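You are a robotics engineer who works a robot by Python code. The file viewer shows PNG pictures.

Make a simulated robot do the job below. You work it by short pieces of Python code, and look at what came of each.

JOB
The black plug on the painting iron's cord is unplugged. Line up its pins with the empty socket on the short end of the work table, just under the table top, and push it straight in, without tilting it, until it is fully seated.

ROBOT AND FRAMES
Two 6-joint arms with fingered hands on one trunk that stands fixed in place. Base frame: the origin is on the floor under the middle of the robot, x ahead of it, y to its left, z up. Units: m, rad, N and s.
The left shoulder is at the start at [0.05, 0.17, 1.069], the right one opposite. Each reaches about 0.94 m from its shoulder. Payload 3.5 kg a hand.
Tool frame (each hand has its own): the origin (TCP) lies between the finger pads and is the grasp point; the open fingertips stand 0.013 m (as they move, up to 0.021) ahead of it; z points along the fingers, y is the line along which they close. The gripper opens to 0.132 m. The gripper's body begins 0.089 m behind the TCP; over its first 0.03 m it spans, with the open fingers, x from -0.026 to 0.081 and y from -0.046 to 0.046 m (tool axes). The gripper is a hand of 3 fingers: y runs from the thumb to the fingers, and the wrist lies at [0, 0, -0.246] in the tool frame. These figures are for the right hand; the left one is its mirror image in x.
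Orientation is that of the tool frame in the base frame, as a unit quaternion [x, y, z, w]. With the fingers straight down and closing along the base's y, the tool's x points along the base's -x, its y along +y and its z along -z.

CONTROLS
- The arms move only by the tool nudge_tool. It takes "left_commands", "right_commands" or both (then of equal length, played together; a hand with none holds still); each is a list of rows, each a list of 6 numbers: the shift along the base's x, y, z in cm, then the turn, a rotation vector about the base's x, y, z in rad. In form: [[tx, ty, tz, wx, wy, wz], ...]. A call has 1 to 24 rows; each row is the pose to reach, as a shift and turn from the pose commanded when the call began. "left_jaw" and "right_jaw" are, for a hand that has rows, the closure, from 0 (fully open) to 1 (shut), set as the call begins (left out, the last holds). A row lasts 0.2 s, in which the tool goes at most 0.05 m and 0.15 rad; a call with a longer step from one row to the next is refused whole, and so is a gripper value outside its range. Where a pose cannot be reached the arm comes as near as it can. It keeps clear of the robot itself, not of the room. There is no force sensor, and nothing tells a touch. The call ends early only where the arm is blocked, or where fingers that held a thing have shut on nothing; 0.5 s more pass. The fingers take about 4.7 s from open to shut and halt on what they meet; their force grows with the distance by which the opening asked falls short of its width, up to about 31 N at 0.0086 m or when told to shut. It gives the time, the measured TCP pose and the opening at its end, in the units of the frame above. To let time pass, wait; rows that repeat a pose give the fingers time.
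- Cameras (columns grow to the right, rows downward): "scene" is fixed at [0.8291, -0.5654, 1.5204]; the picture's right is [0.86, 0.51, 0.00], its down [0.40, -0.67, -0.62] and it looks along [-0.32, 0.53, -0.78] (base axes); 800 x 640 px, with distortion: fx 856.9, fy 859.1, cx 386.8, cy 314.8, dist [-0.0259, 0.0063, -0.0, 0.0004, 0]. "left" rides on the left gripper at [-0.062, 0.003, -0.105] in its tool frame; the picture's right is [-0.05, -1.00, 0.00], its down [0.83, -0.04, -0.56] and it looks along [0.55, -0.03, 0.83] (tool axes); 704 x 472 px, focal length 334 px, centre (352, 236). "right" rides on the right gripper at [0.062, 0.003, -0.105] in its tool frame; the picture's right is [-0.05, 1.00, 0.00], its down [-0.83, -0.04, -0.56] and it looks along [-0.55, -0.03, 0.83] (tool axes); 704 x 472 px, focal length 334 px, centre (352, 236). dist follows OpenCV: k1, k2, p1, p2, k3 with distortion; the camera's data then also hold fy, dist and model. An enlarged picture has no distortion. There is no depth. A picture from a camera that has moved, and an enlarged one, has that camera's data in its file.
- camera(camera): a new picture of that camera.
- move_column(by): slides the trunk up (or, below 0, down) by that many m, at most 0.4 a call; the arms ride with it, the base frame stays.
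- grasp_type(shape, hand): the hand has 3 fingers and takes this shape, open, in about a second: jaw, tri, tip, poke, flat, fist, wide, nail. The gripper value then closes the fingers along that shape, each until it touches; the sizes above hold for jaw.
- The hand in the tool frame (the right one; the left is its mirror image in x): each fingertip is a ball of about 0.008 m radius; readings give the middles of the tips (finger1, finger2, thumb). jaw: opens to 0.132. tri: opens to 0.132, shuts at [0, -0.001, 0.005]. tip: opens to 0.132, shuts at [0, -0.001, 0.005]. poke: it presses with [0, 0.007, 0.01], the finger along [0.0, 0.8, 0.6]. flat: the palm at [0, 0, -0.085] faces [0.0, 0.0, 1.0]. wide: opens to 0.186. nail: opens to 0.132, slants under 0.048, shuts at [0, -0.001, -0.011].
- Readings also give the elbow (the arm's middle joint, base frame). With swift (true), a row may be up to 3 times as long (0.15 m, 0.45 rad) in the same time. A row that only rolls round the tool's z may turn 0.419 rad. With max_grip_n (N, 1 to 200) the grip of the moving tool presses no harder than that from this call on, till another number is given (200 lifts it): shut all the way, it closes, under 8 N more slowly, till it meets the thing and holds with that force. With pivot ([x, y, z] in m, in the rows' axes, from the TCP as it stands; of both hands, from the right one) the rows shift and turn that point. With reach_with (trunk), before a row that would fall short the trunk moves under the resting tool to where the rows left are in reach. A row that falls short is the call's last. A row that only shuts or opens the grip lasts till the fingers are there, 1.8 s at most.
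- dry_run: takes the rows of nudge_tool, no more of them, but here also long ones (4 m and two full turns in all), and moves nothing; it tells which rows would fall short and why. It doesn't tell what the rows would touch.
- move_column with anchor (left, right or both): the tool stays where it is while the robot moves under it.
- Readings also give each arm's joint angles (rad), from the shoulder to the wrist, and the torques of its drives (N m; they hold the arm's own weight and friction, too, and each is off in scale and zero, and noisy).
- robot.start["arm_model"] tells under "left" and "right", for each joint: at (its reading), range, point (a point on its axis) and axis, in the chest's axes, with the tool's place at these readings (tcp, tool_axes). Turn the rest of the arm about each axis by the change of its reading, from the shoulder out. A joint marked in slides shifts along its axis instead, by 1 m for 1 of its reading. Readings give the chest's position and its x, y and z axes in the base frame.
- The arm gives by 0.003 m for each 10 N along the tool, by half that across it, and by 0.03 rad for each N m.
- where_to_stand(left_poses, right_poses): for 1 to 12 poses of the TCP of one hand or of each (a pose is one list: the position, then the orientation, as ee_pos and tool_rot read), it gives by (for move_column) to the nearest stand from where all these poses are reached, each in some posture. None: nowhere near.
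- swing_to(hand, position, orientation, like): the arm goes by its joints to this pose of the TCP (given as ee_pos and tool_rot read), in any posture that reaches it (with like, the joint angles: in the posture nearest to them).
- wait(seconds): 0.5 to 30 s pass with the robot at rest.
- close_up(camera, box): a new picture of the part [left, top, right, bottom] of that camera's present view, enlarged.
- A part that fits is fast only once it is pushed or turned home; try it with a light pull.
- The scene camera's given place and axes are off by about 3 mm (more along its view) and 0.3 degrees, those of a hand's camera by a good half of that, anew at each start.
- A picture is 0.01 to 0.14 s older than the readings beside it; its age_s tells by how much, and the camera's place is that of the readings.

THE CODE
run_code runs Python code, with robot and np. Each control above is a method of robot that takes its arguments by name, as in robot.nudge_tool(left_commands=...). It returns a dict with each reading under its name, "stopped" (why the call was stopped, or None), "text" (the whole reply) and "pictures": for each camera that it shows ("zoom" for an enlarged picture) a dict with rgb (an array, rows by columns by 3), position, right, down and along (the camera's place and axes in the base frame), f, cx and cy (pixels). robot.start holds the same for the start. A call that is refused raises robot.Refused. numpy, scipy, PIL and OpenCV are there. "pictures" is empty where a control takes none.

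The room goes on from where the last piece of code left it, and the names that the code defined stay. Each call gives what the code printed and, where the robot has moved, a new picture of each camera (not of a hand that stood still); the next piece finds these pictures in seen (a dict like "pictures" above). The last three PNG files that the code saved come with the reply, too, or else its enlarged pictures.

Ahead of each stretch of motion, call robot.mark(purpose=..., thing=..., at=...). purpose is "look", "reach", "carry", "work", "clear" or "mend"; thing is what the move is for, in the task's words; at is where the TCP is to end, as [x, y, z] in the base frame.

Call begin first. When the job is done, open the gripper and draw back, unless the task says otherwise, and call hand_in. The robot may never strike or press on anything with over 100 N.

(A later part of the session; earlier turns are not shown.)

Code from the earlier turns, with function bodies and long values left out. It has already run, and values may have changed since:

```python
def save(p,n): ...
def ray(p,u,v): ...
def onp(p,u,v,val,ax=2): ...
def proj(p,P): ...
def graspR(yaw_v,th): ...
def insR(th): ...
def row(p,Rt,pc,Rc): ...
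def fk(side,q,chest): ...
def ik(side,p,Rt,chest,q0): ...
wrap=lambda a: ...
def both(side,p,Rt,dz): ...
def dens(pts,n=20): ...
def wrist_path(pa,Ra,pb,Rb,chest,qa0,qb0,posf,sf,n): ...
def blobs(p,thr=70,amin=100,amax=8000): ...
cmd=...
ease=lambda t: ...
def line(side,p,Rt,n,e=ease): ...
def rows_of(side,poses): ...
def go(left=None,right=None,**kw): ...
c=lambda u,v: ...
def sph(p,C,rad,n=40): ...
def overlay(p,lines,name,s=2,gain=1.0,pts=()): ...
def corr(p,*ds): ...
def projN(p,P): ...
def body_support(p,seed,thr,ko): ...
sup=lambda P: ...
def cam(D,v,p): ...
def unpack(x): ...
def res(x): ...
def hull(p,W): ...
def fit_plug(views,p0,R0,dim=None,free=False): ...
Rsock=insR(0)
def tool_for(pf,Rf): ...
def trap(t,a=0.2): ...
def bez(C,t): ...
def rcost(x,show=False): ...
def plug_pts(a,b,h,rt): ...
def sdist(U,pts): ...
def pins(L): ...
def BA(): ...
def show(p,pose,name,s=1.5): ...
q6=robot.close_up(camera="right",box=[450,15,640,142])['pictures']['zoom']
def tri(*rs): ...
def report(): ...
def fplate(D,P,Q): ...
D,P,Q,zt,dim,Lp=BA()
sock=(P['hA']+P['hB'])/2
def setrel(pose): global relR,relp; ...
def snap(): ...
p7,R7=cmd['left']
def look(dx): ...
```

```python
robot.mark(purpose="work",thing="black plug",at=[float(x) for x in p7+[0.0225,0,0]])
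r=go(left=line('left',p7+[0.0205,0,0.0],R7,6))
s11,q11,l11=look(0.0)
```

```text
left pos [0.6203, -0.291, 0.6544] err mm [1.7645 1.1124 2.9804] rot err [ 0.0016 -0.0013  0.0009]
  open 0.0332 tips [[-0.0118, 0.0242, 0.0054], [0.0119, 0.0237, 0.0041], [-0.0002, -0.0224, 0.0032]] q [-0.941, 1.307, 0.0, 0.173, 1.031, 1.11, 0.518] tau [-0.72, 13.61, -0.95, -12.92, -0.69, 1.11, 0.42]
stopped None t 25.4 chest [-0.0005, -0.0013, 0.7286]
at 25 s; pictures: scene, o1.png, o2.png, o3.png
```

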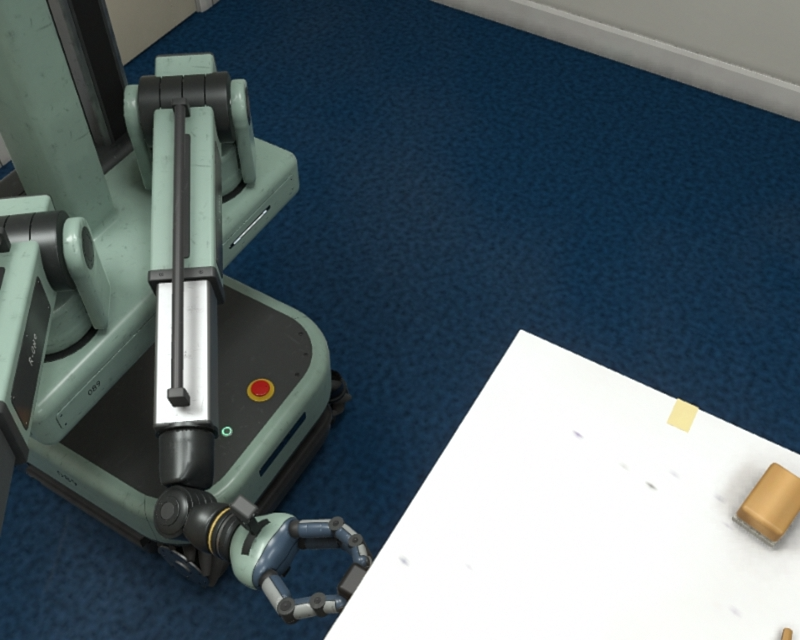

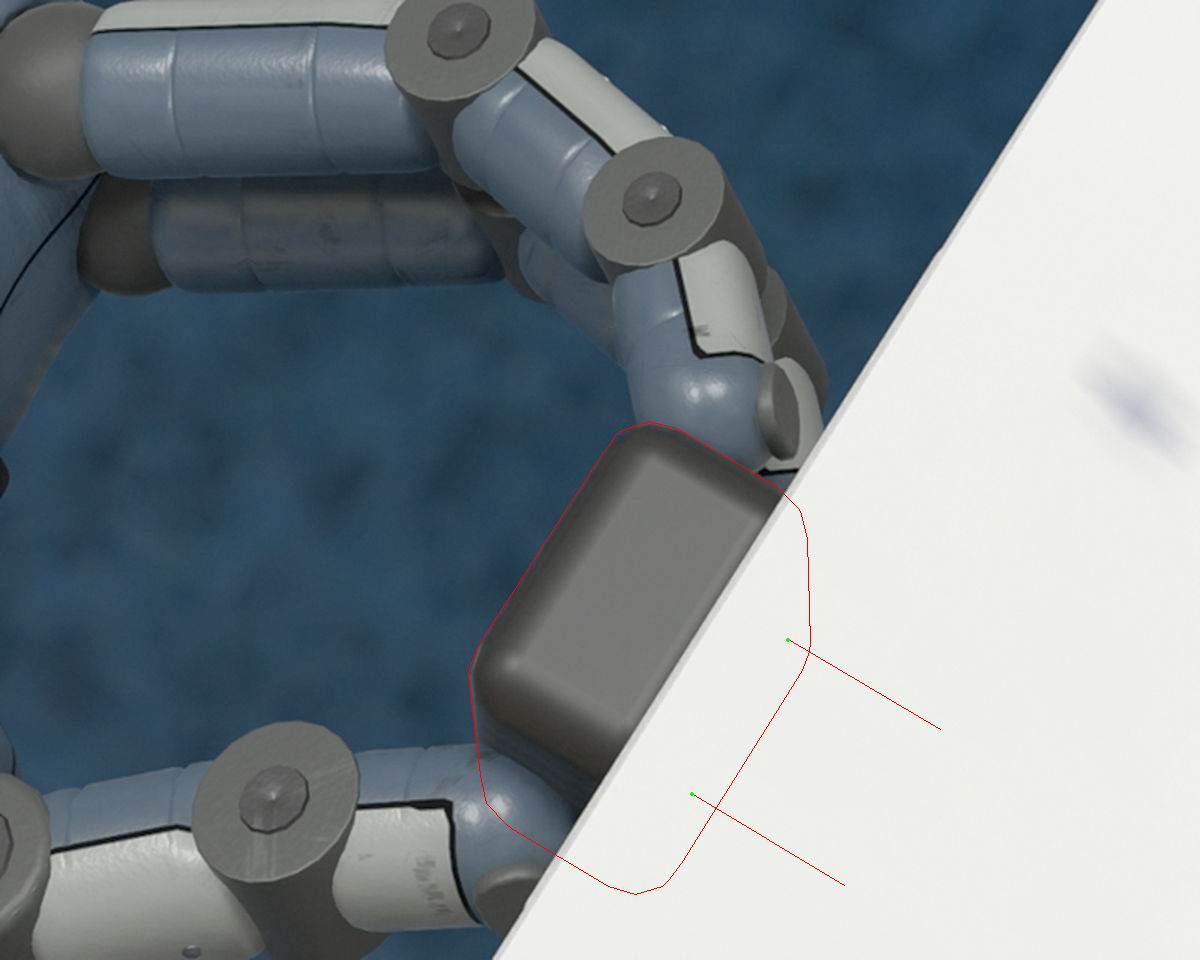

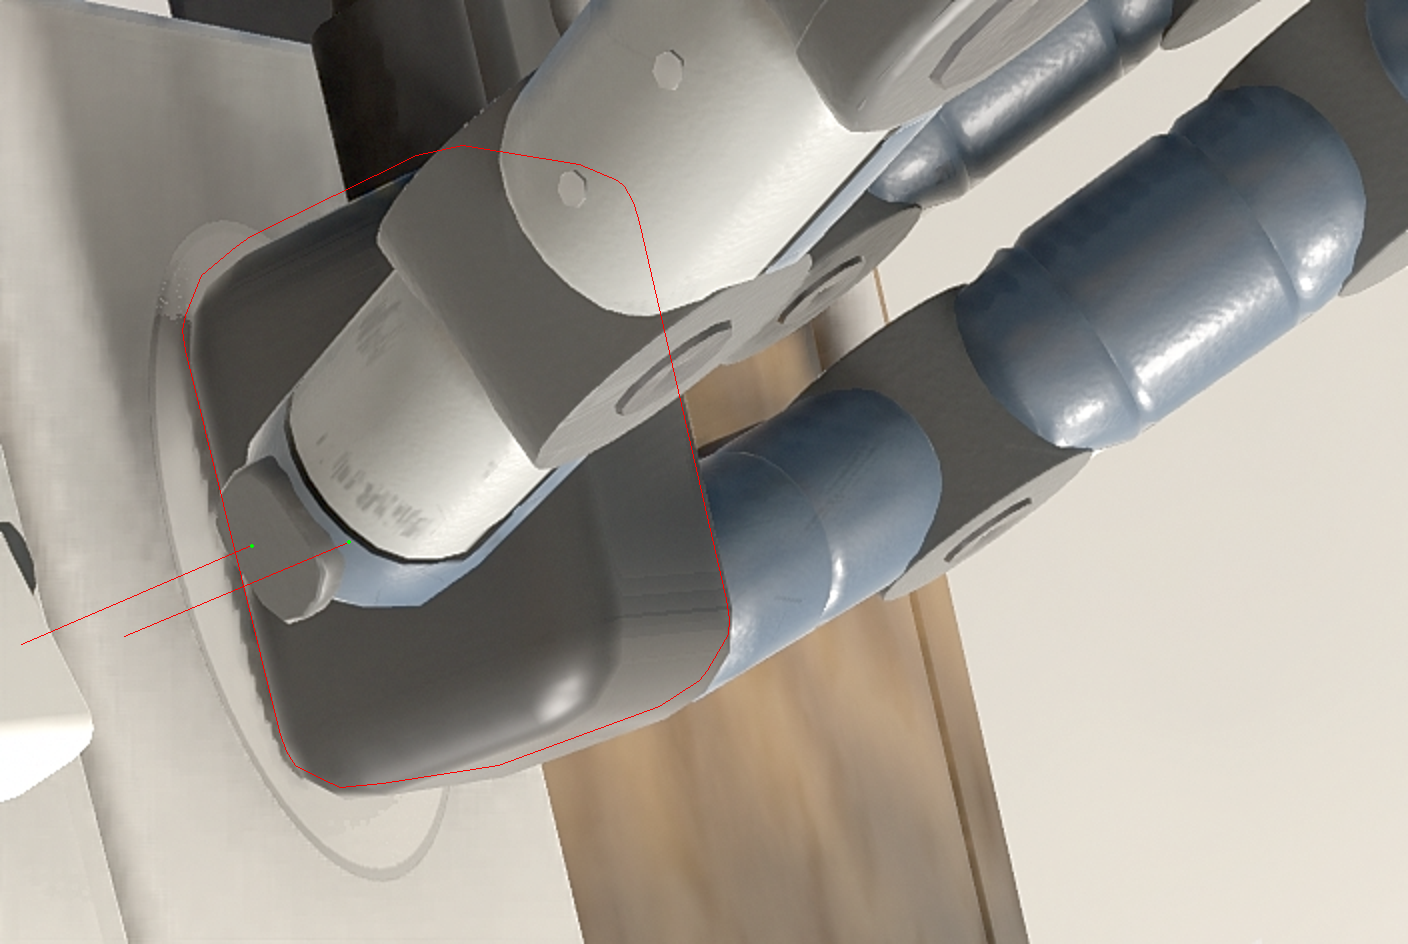

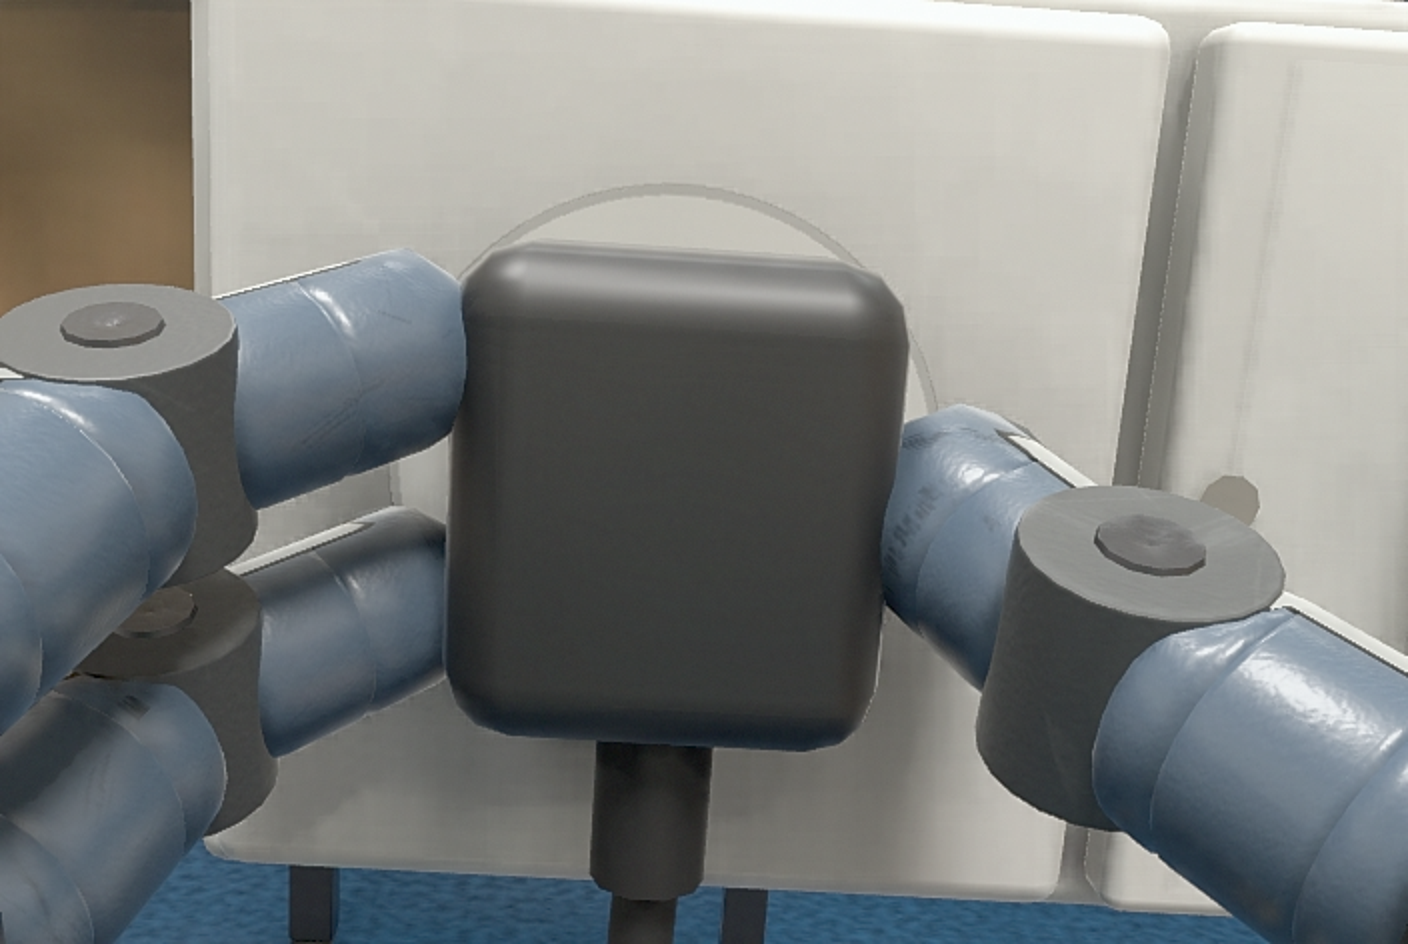

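```python
pc=cmd['left'][0].copy();pe=pc+[-0.085,0.015,0]
L=line('left',pe,R7,10)
d=robot.dry_run(left_commands=rows_of('left',L))['text'];print(d)
assert d.startswith('every row')
robot.mark(purpose="clear",thing="black plug",at=[float(x) for x in pe])
r=go(left=[(pc,R7)],left_jaw=0.6)
r=go(left=L,left_jaw=0.0)
s12,q12,l12=look(0.0)
save(robot.camera(camera='right')['pictures']['right'],'o3.png')
```

```text
every row is in reach
left fingertips at the last pose, as now bent (base frame): [[0.533, -0.252, 0.666], [0.54, -0.252, 0.643], [0.536, -0.298, 0.655]]
left pos [0.618, -0.2923, 0.6539] err mm [-0.5355 -0.1876  2.4804] rot err [ 0.002  -0.0029 -0.0019]
  open 0.0536 tips [[-0.0124, 0.034, 0.0047], [0.0121, 0.0338, 0.0054], [0.0006, -0.0356, 0.0031]] q [-0.944, 1.306, 0.0, 0.171, 1.031, 1.114, 0.518] tau [0.13, 13.15, -0.78, -7.8, -0.58, 0.4, 0.41]
stopped None t 26.6 chest [-0.001, -0.0012, 0.7286]
left pos [0.5332, -0.2742, 0.6537] err mm [-0.3355  2.9124  2.2804] rot err [ 0.002  -0.0029 -0.0019]
  open 0.1313 tips [[-0.0121, 0.0741, 0.0045], [0.0123, 0.0743, 0.0044], [-0.0001, -0.0745, 0.0038]] q [-1.059, 1.276, 0.0, 0.115, 1.077, 1.223, 0.487] tau [-0.53, 11.41, -0.38, -8.79, -0.5, 0.51, 0.44]
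stopped None t 29.0 chest [-0.001, -0.0012, 0.7286]
at 29 s; pictures: scene, left, o1.png, o2.png, o3.png
```

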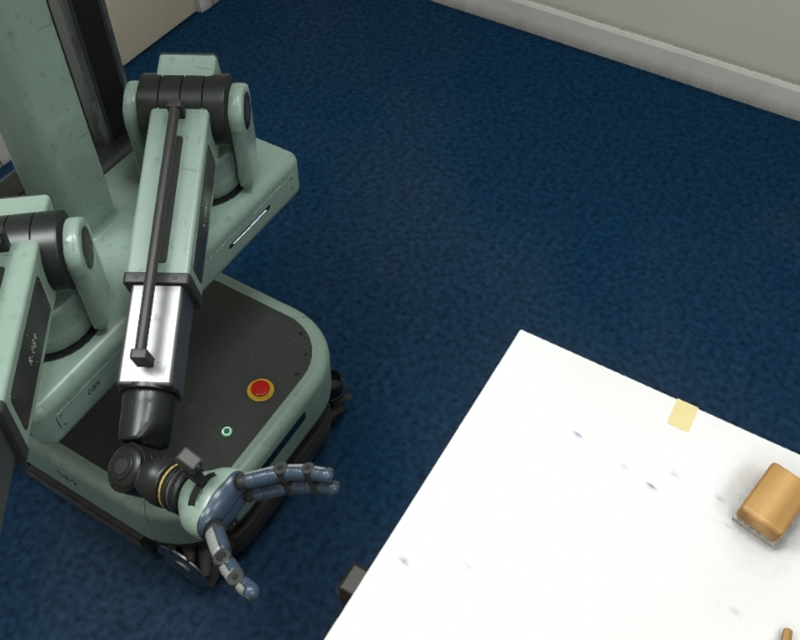

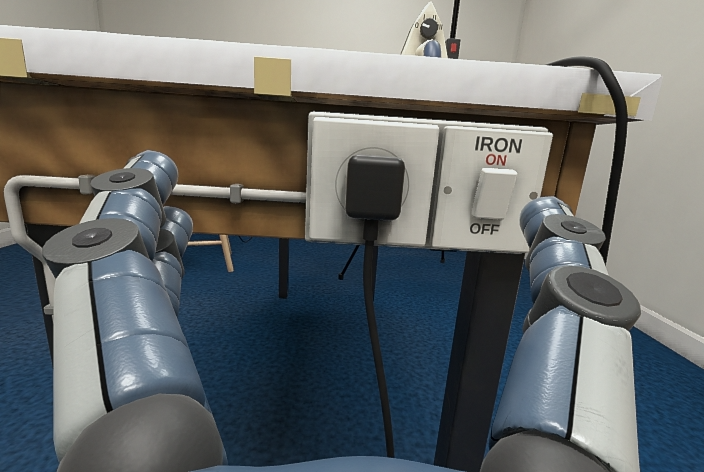

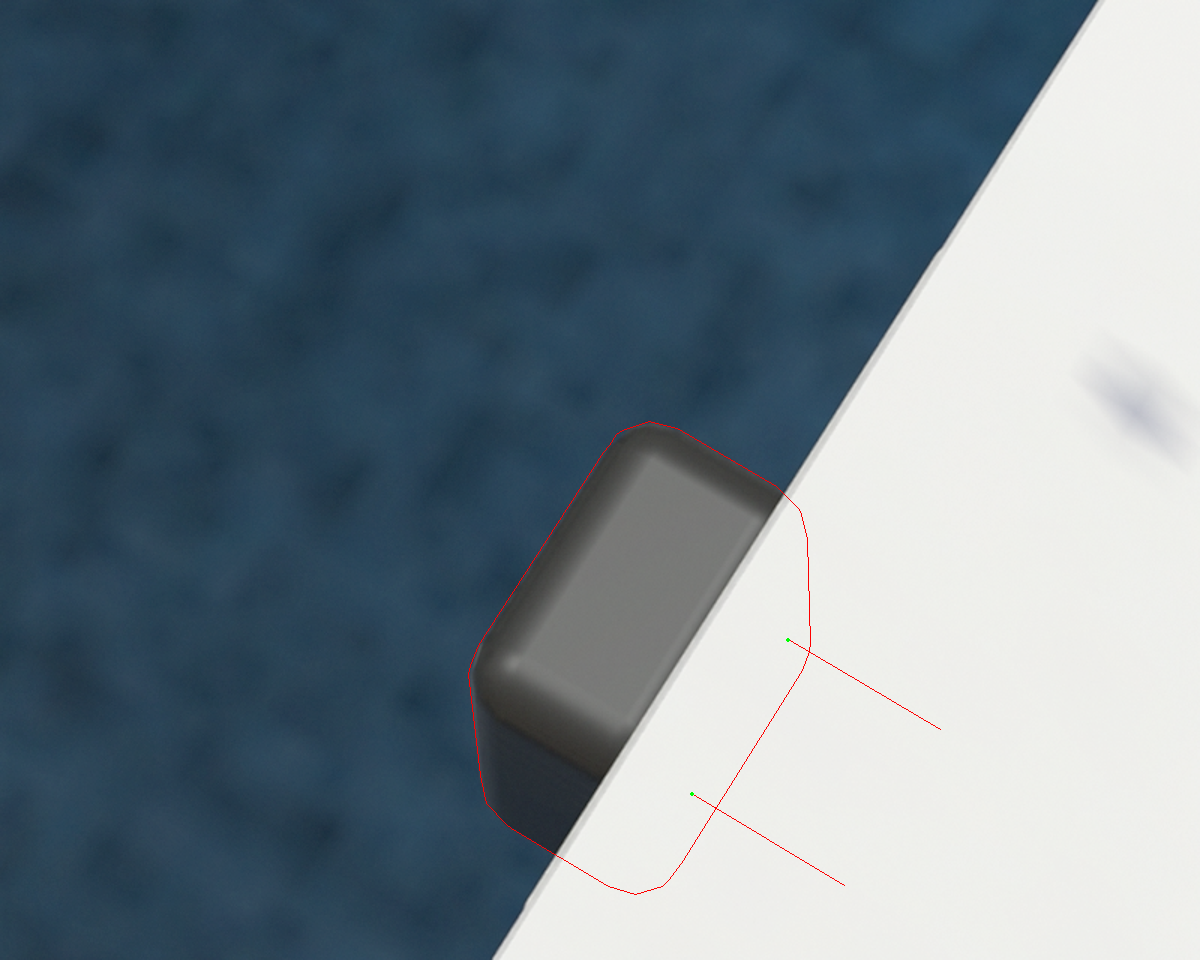

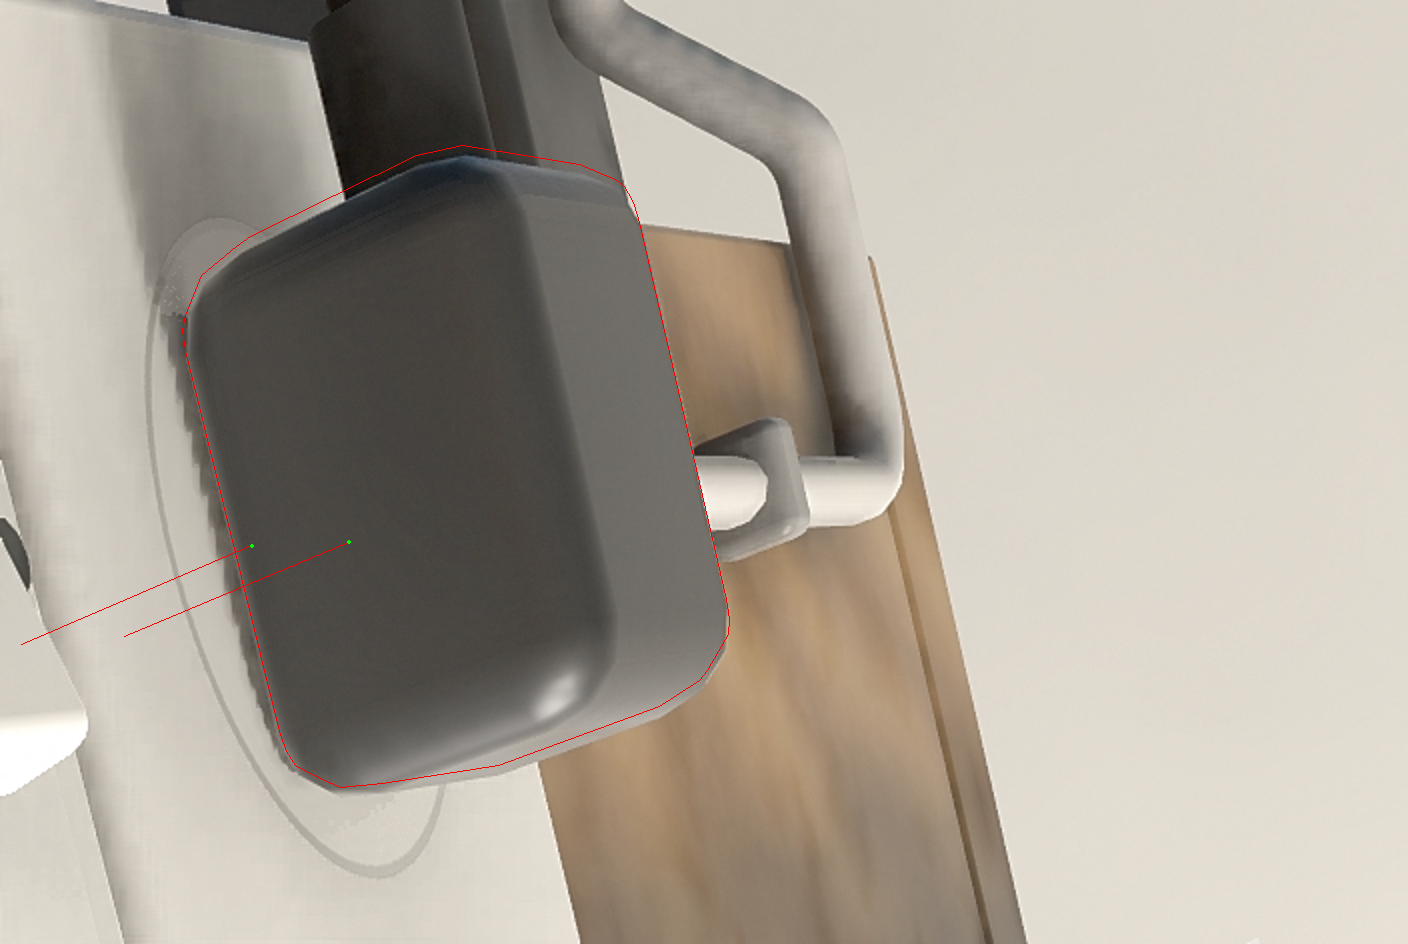

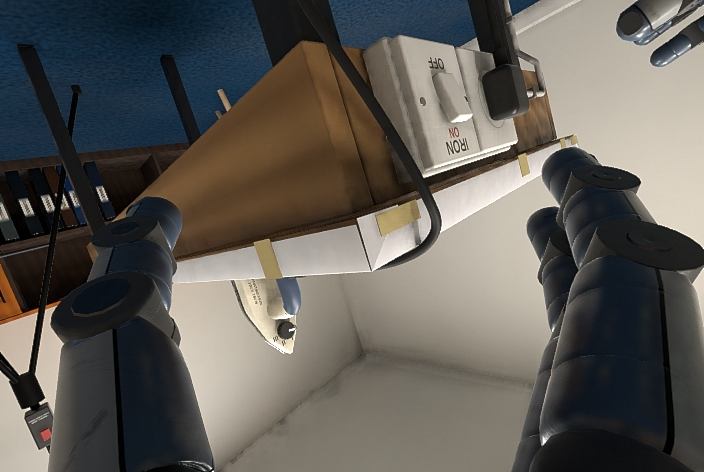

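Request:
hand_in()

```text
Handed in.
```

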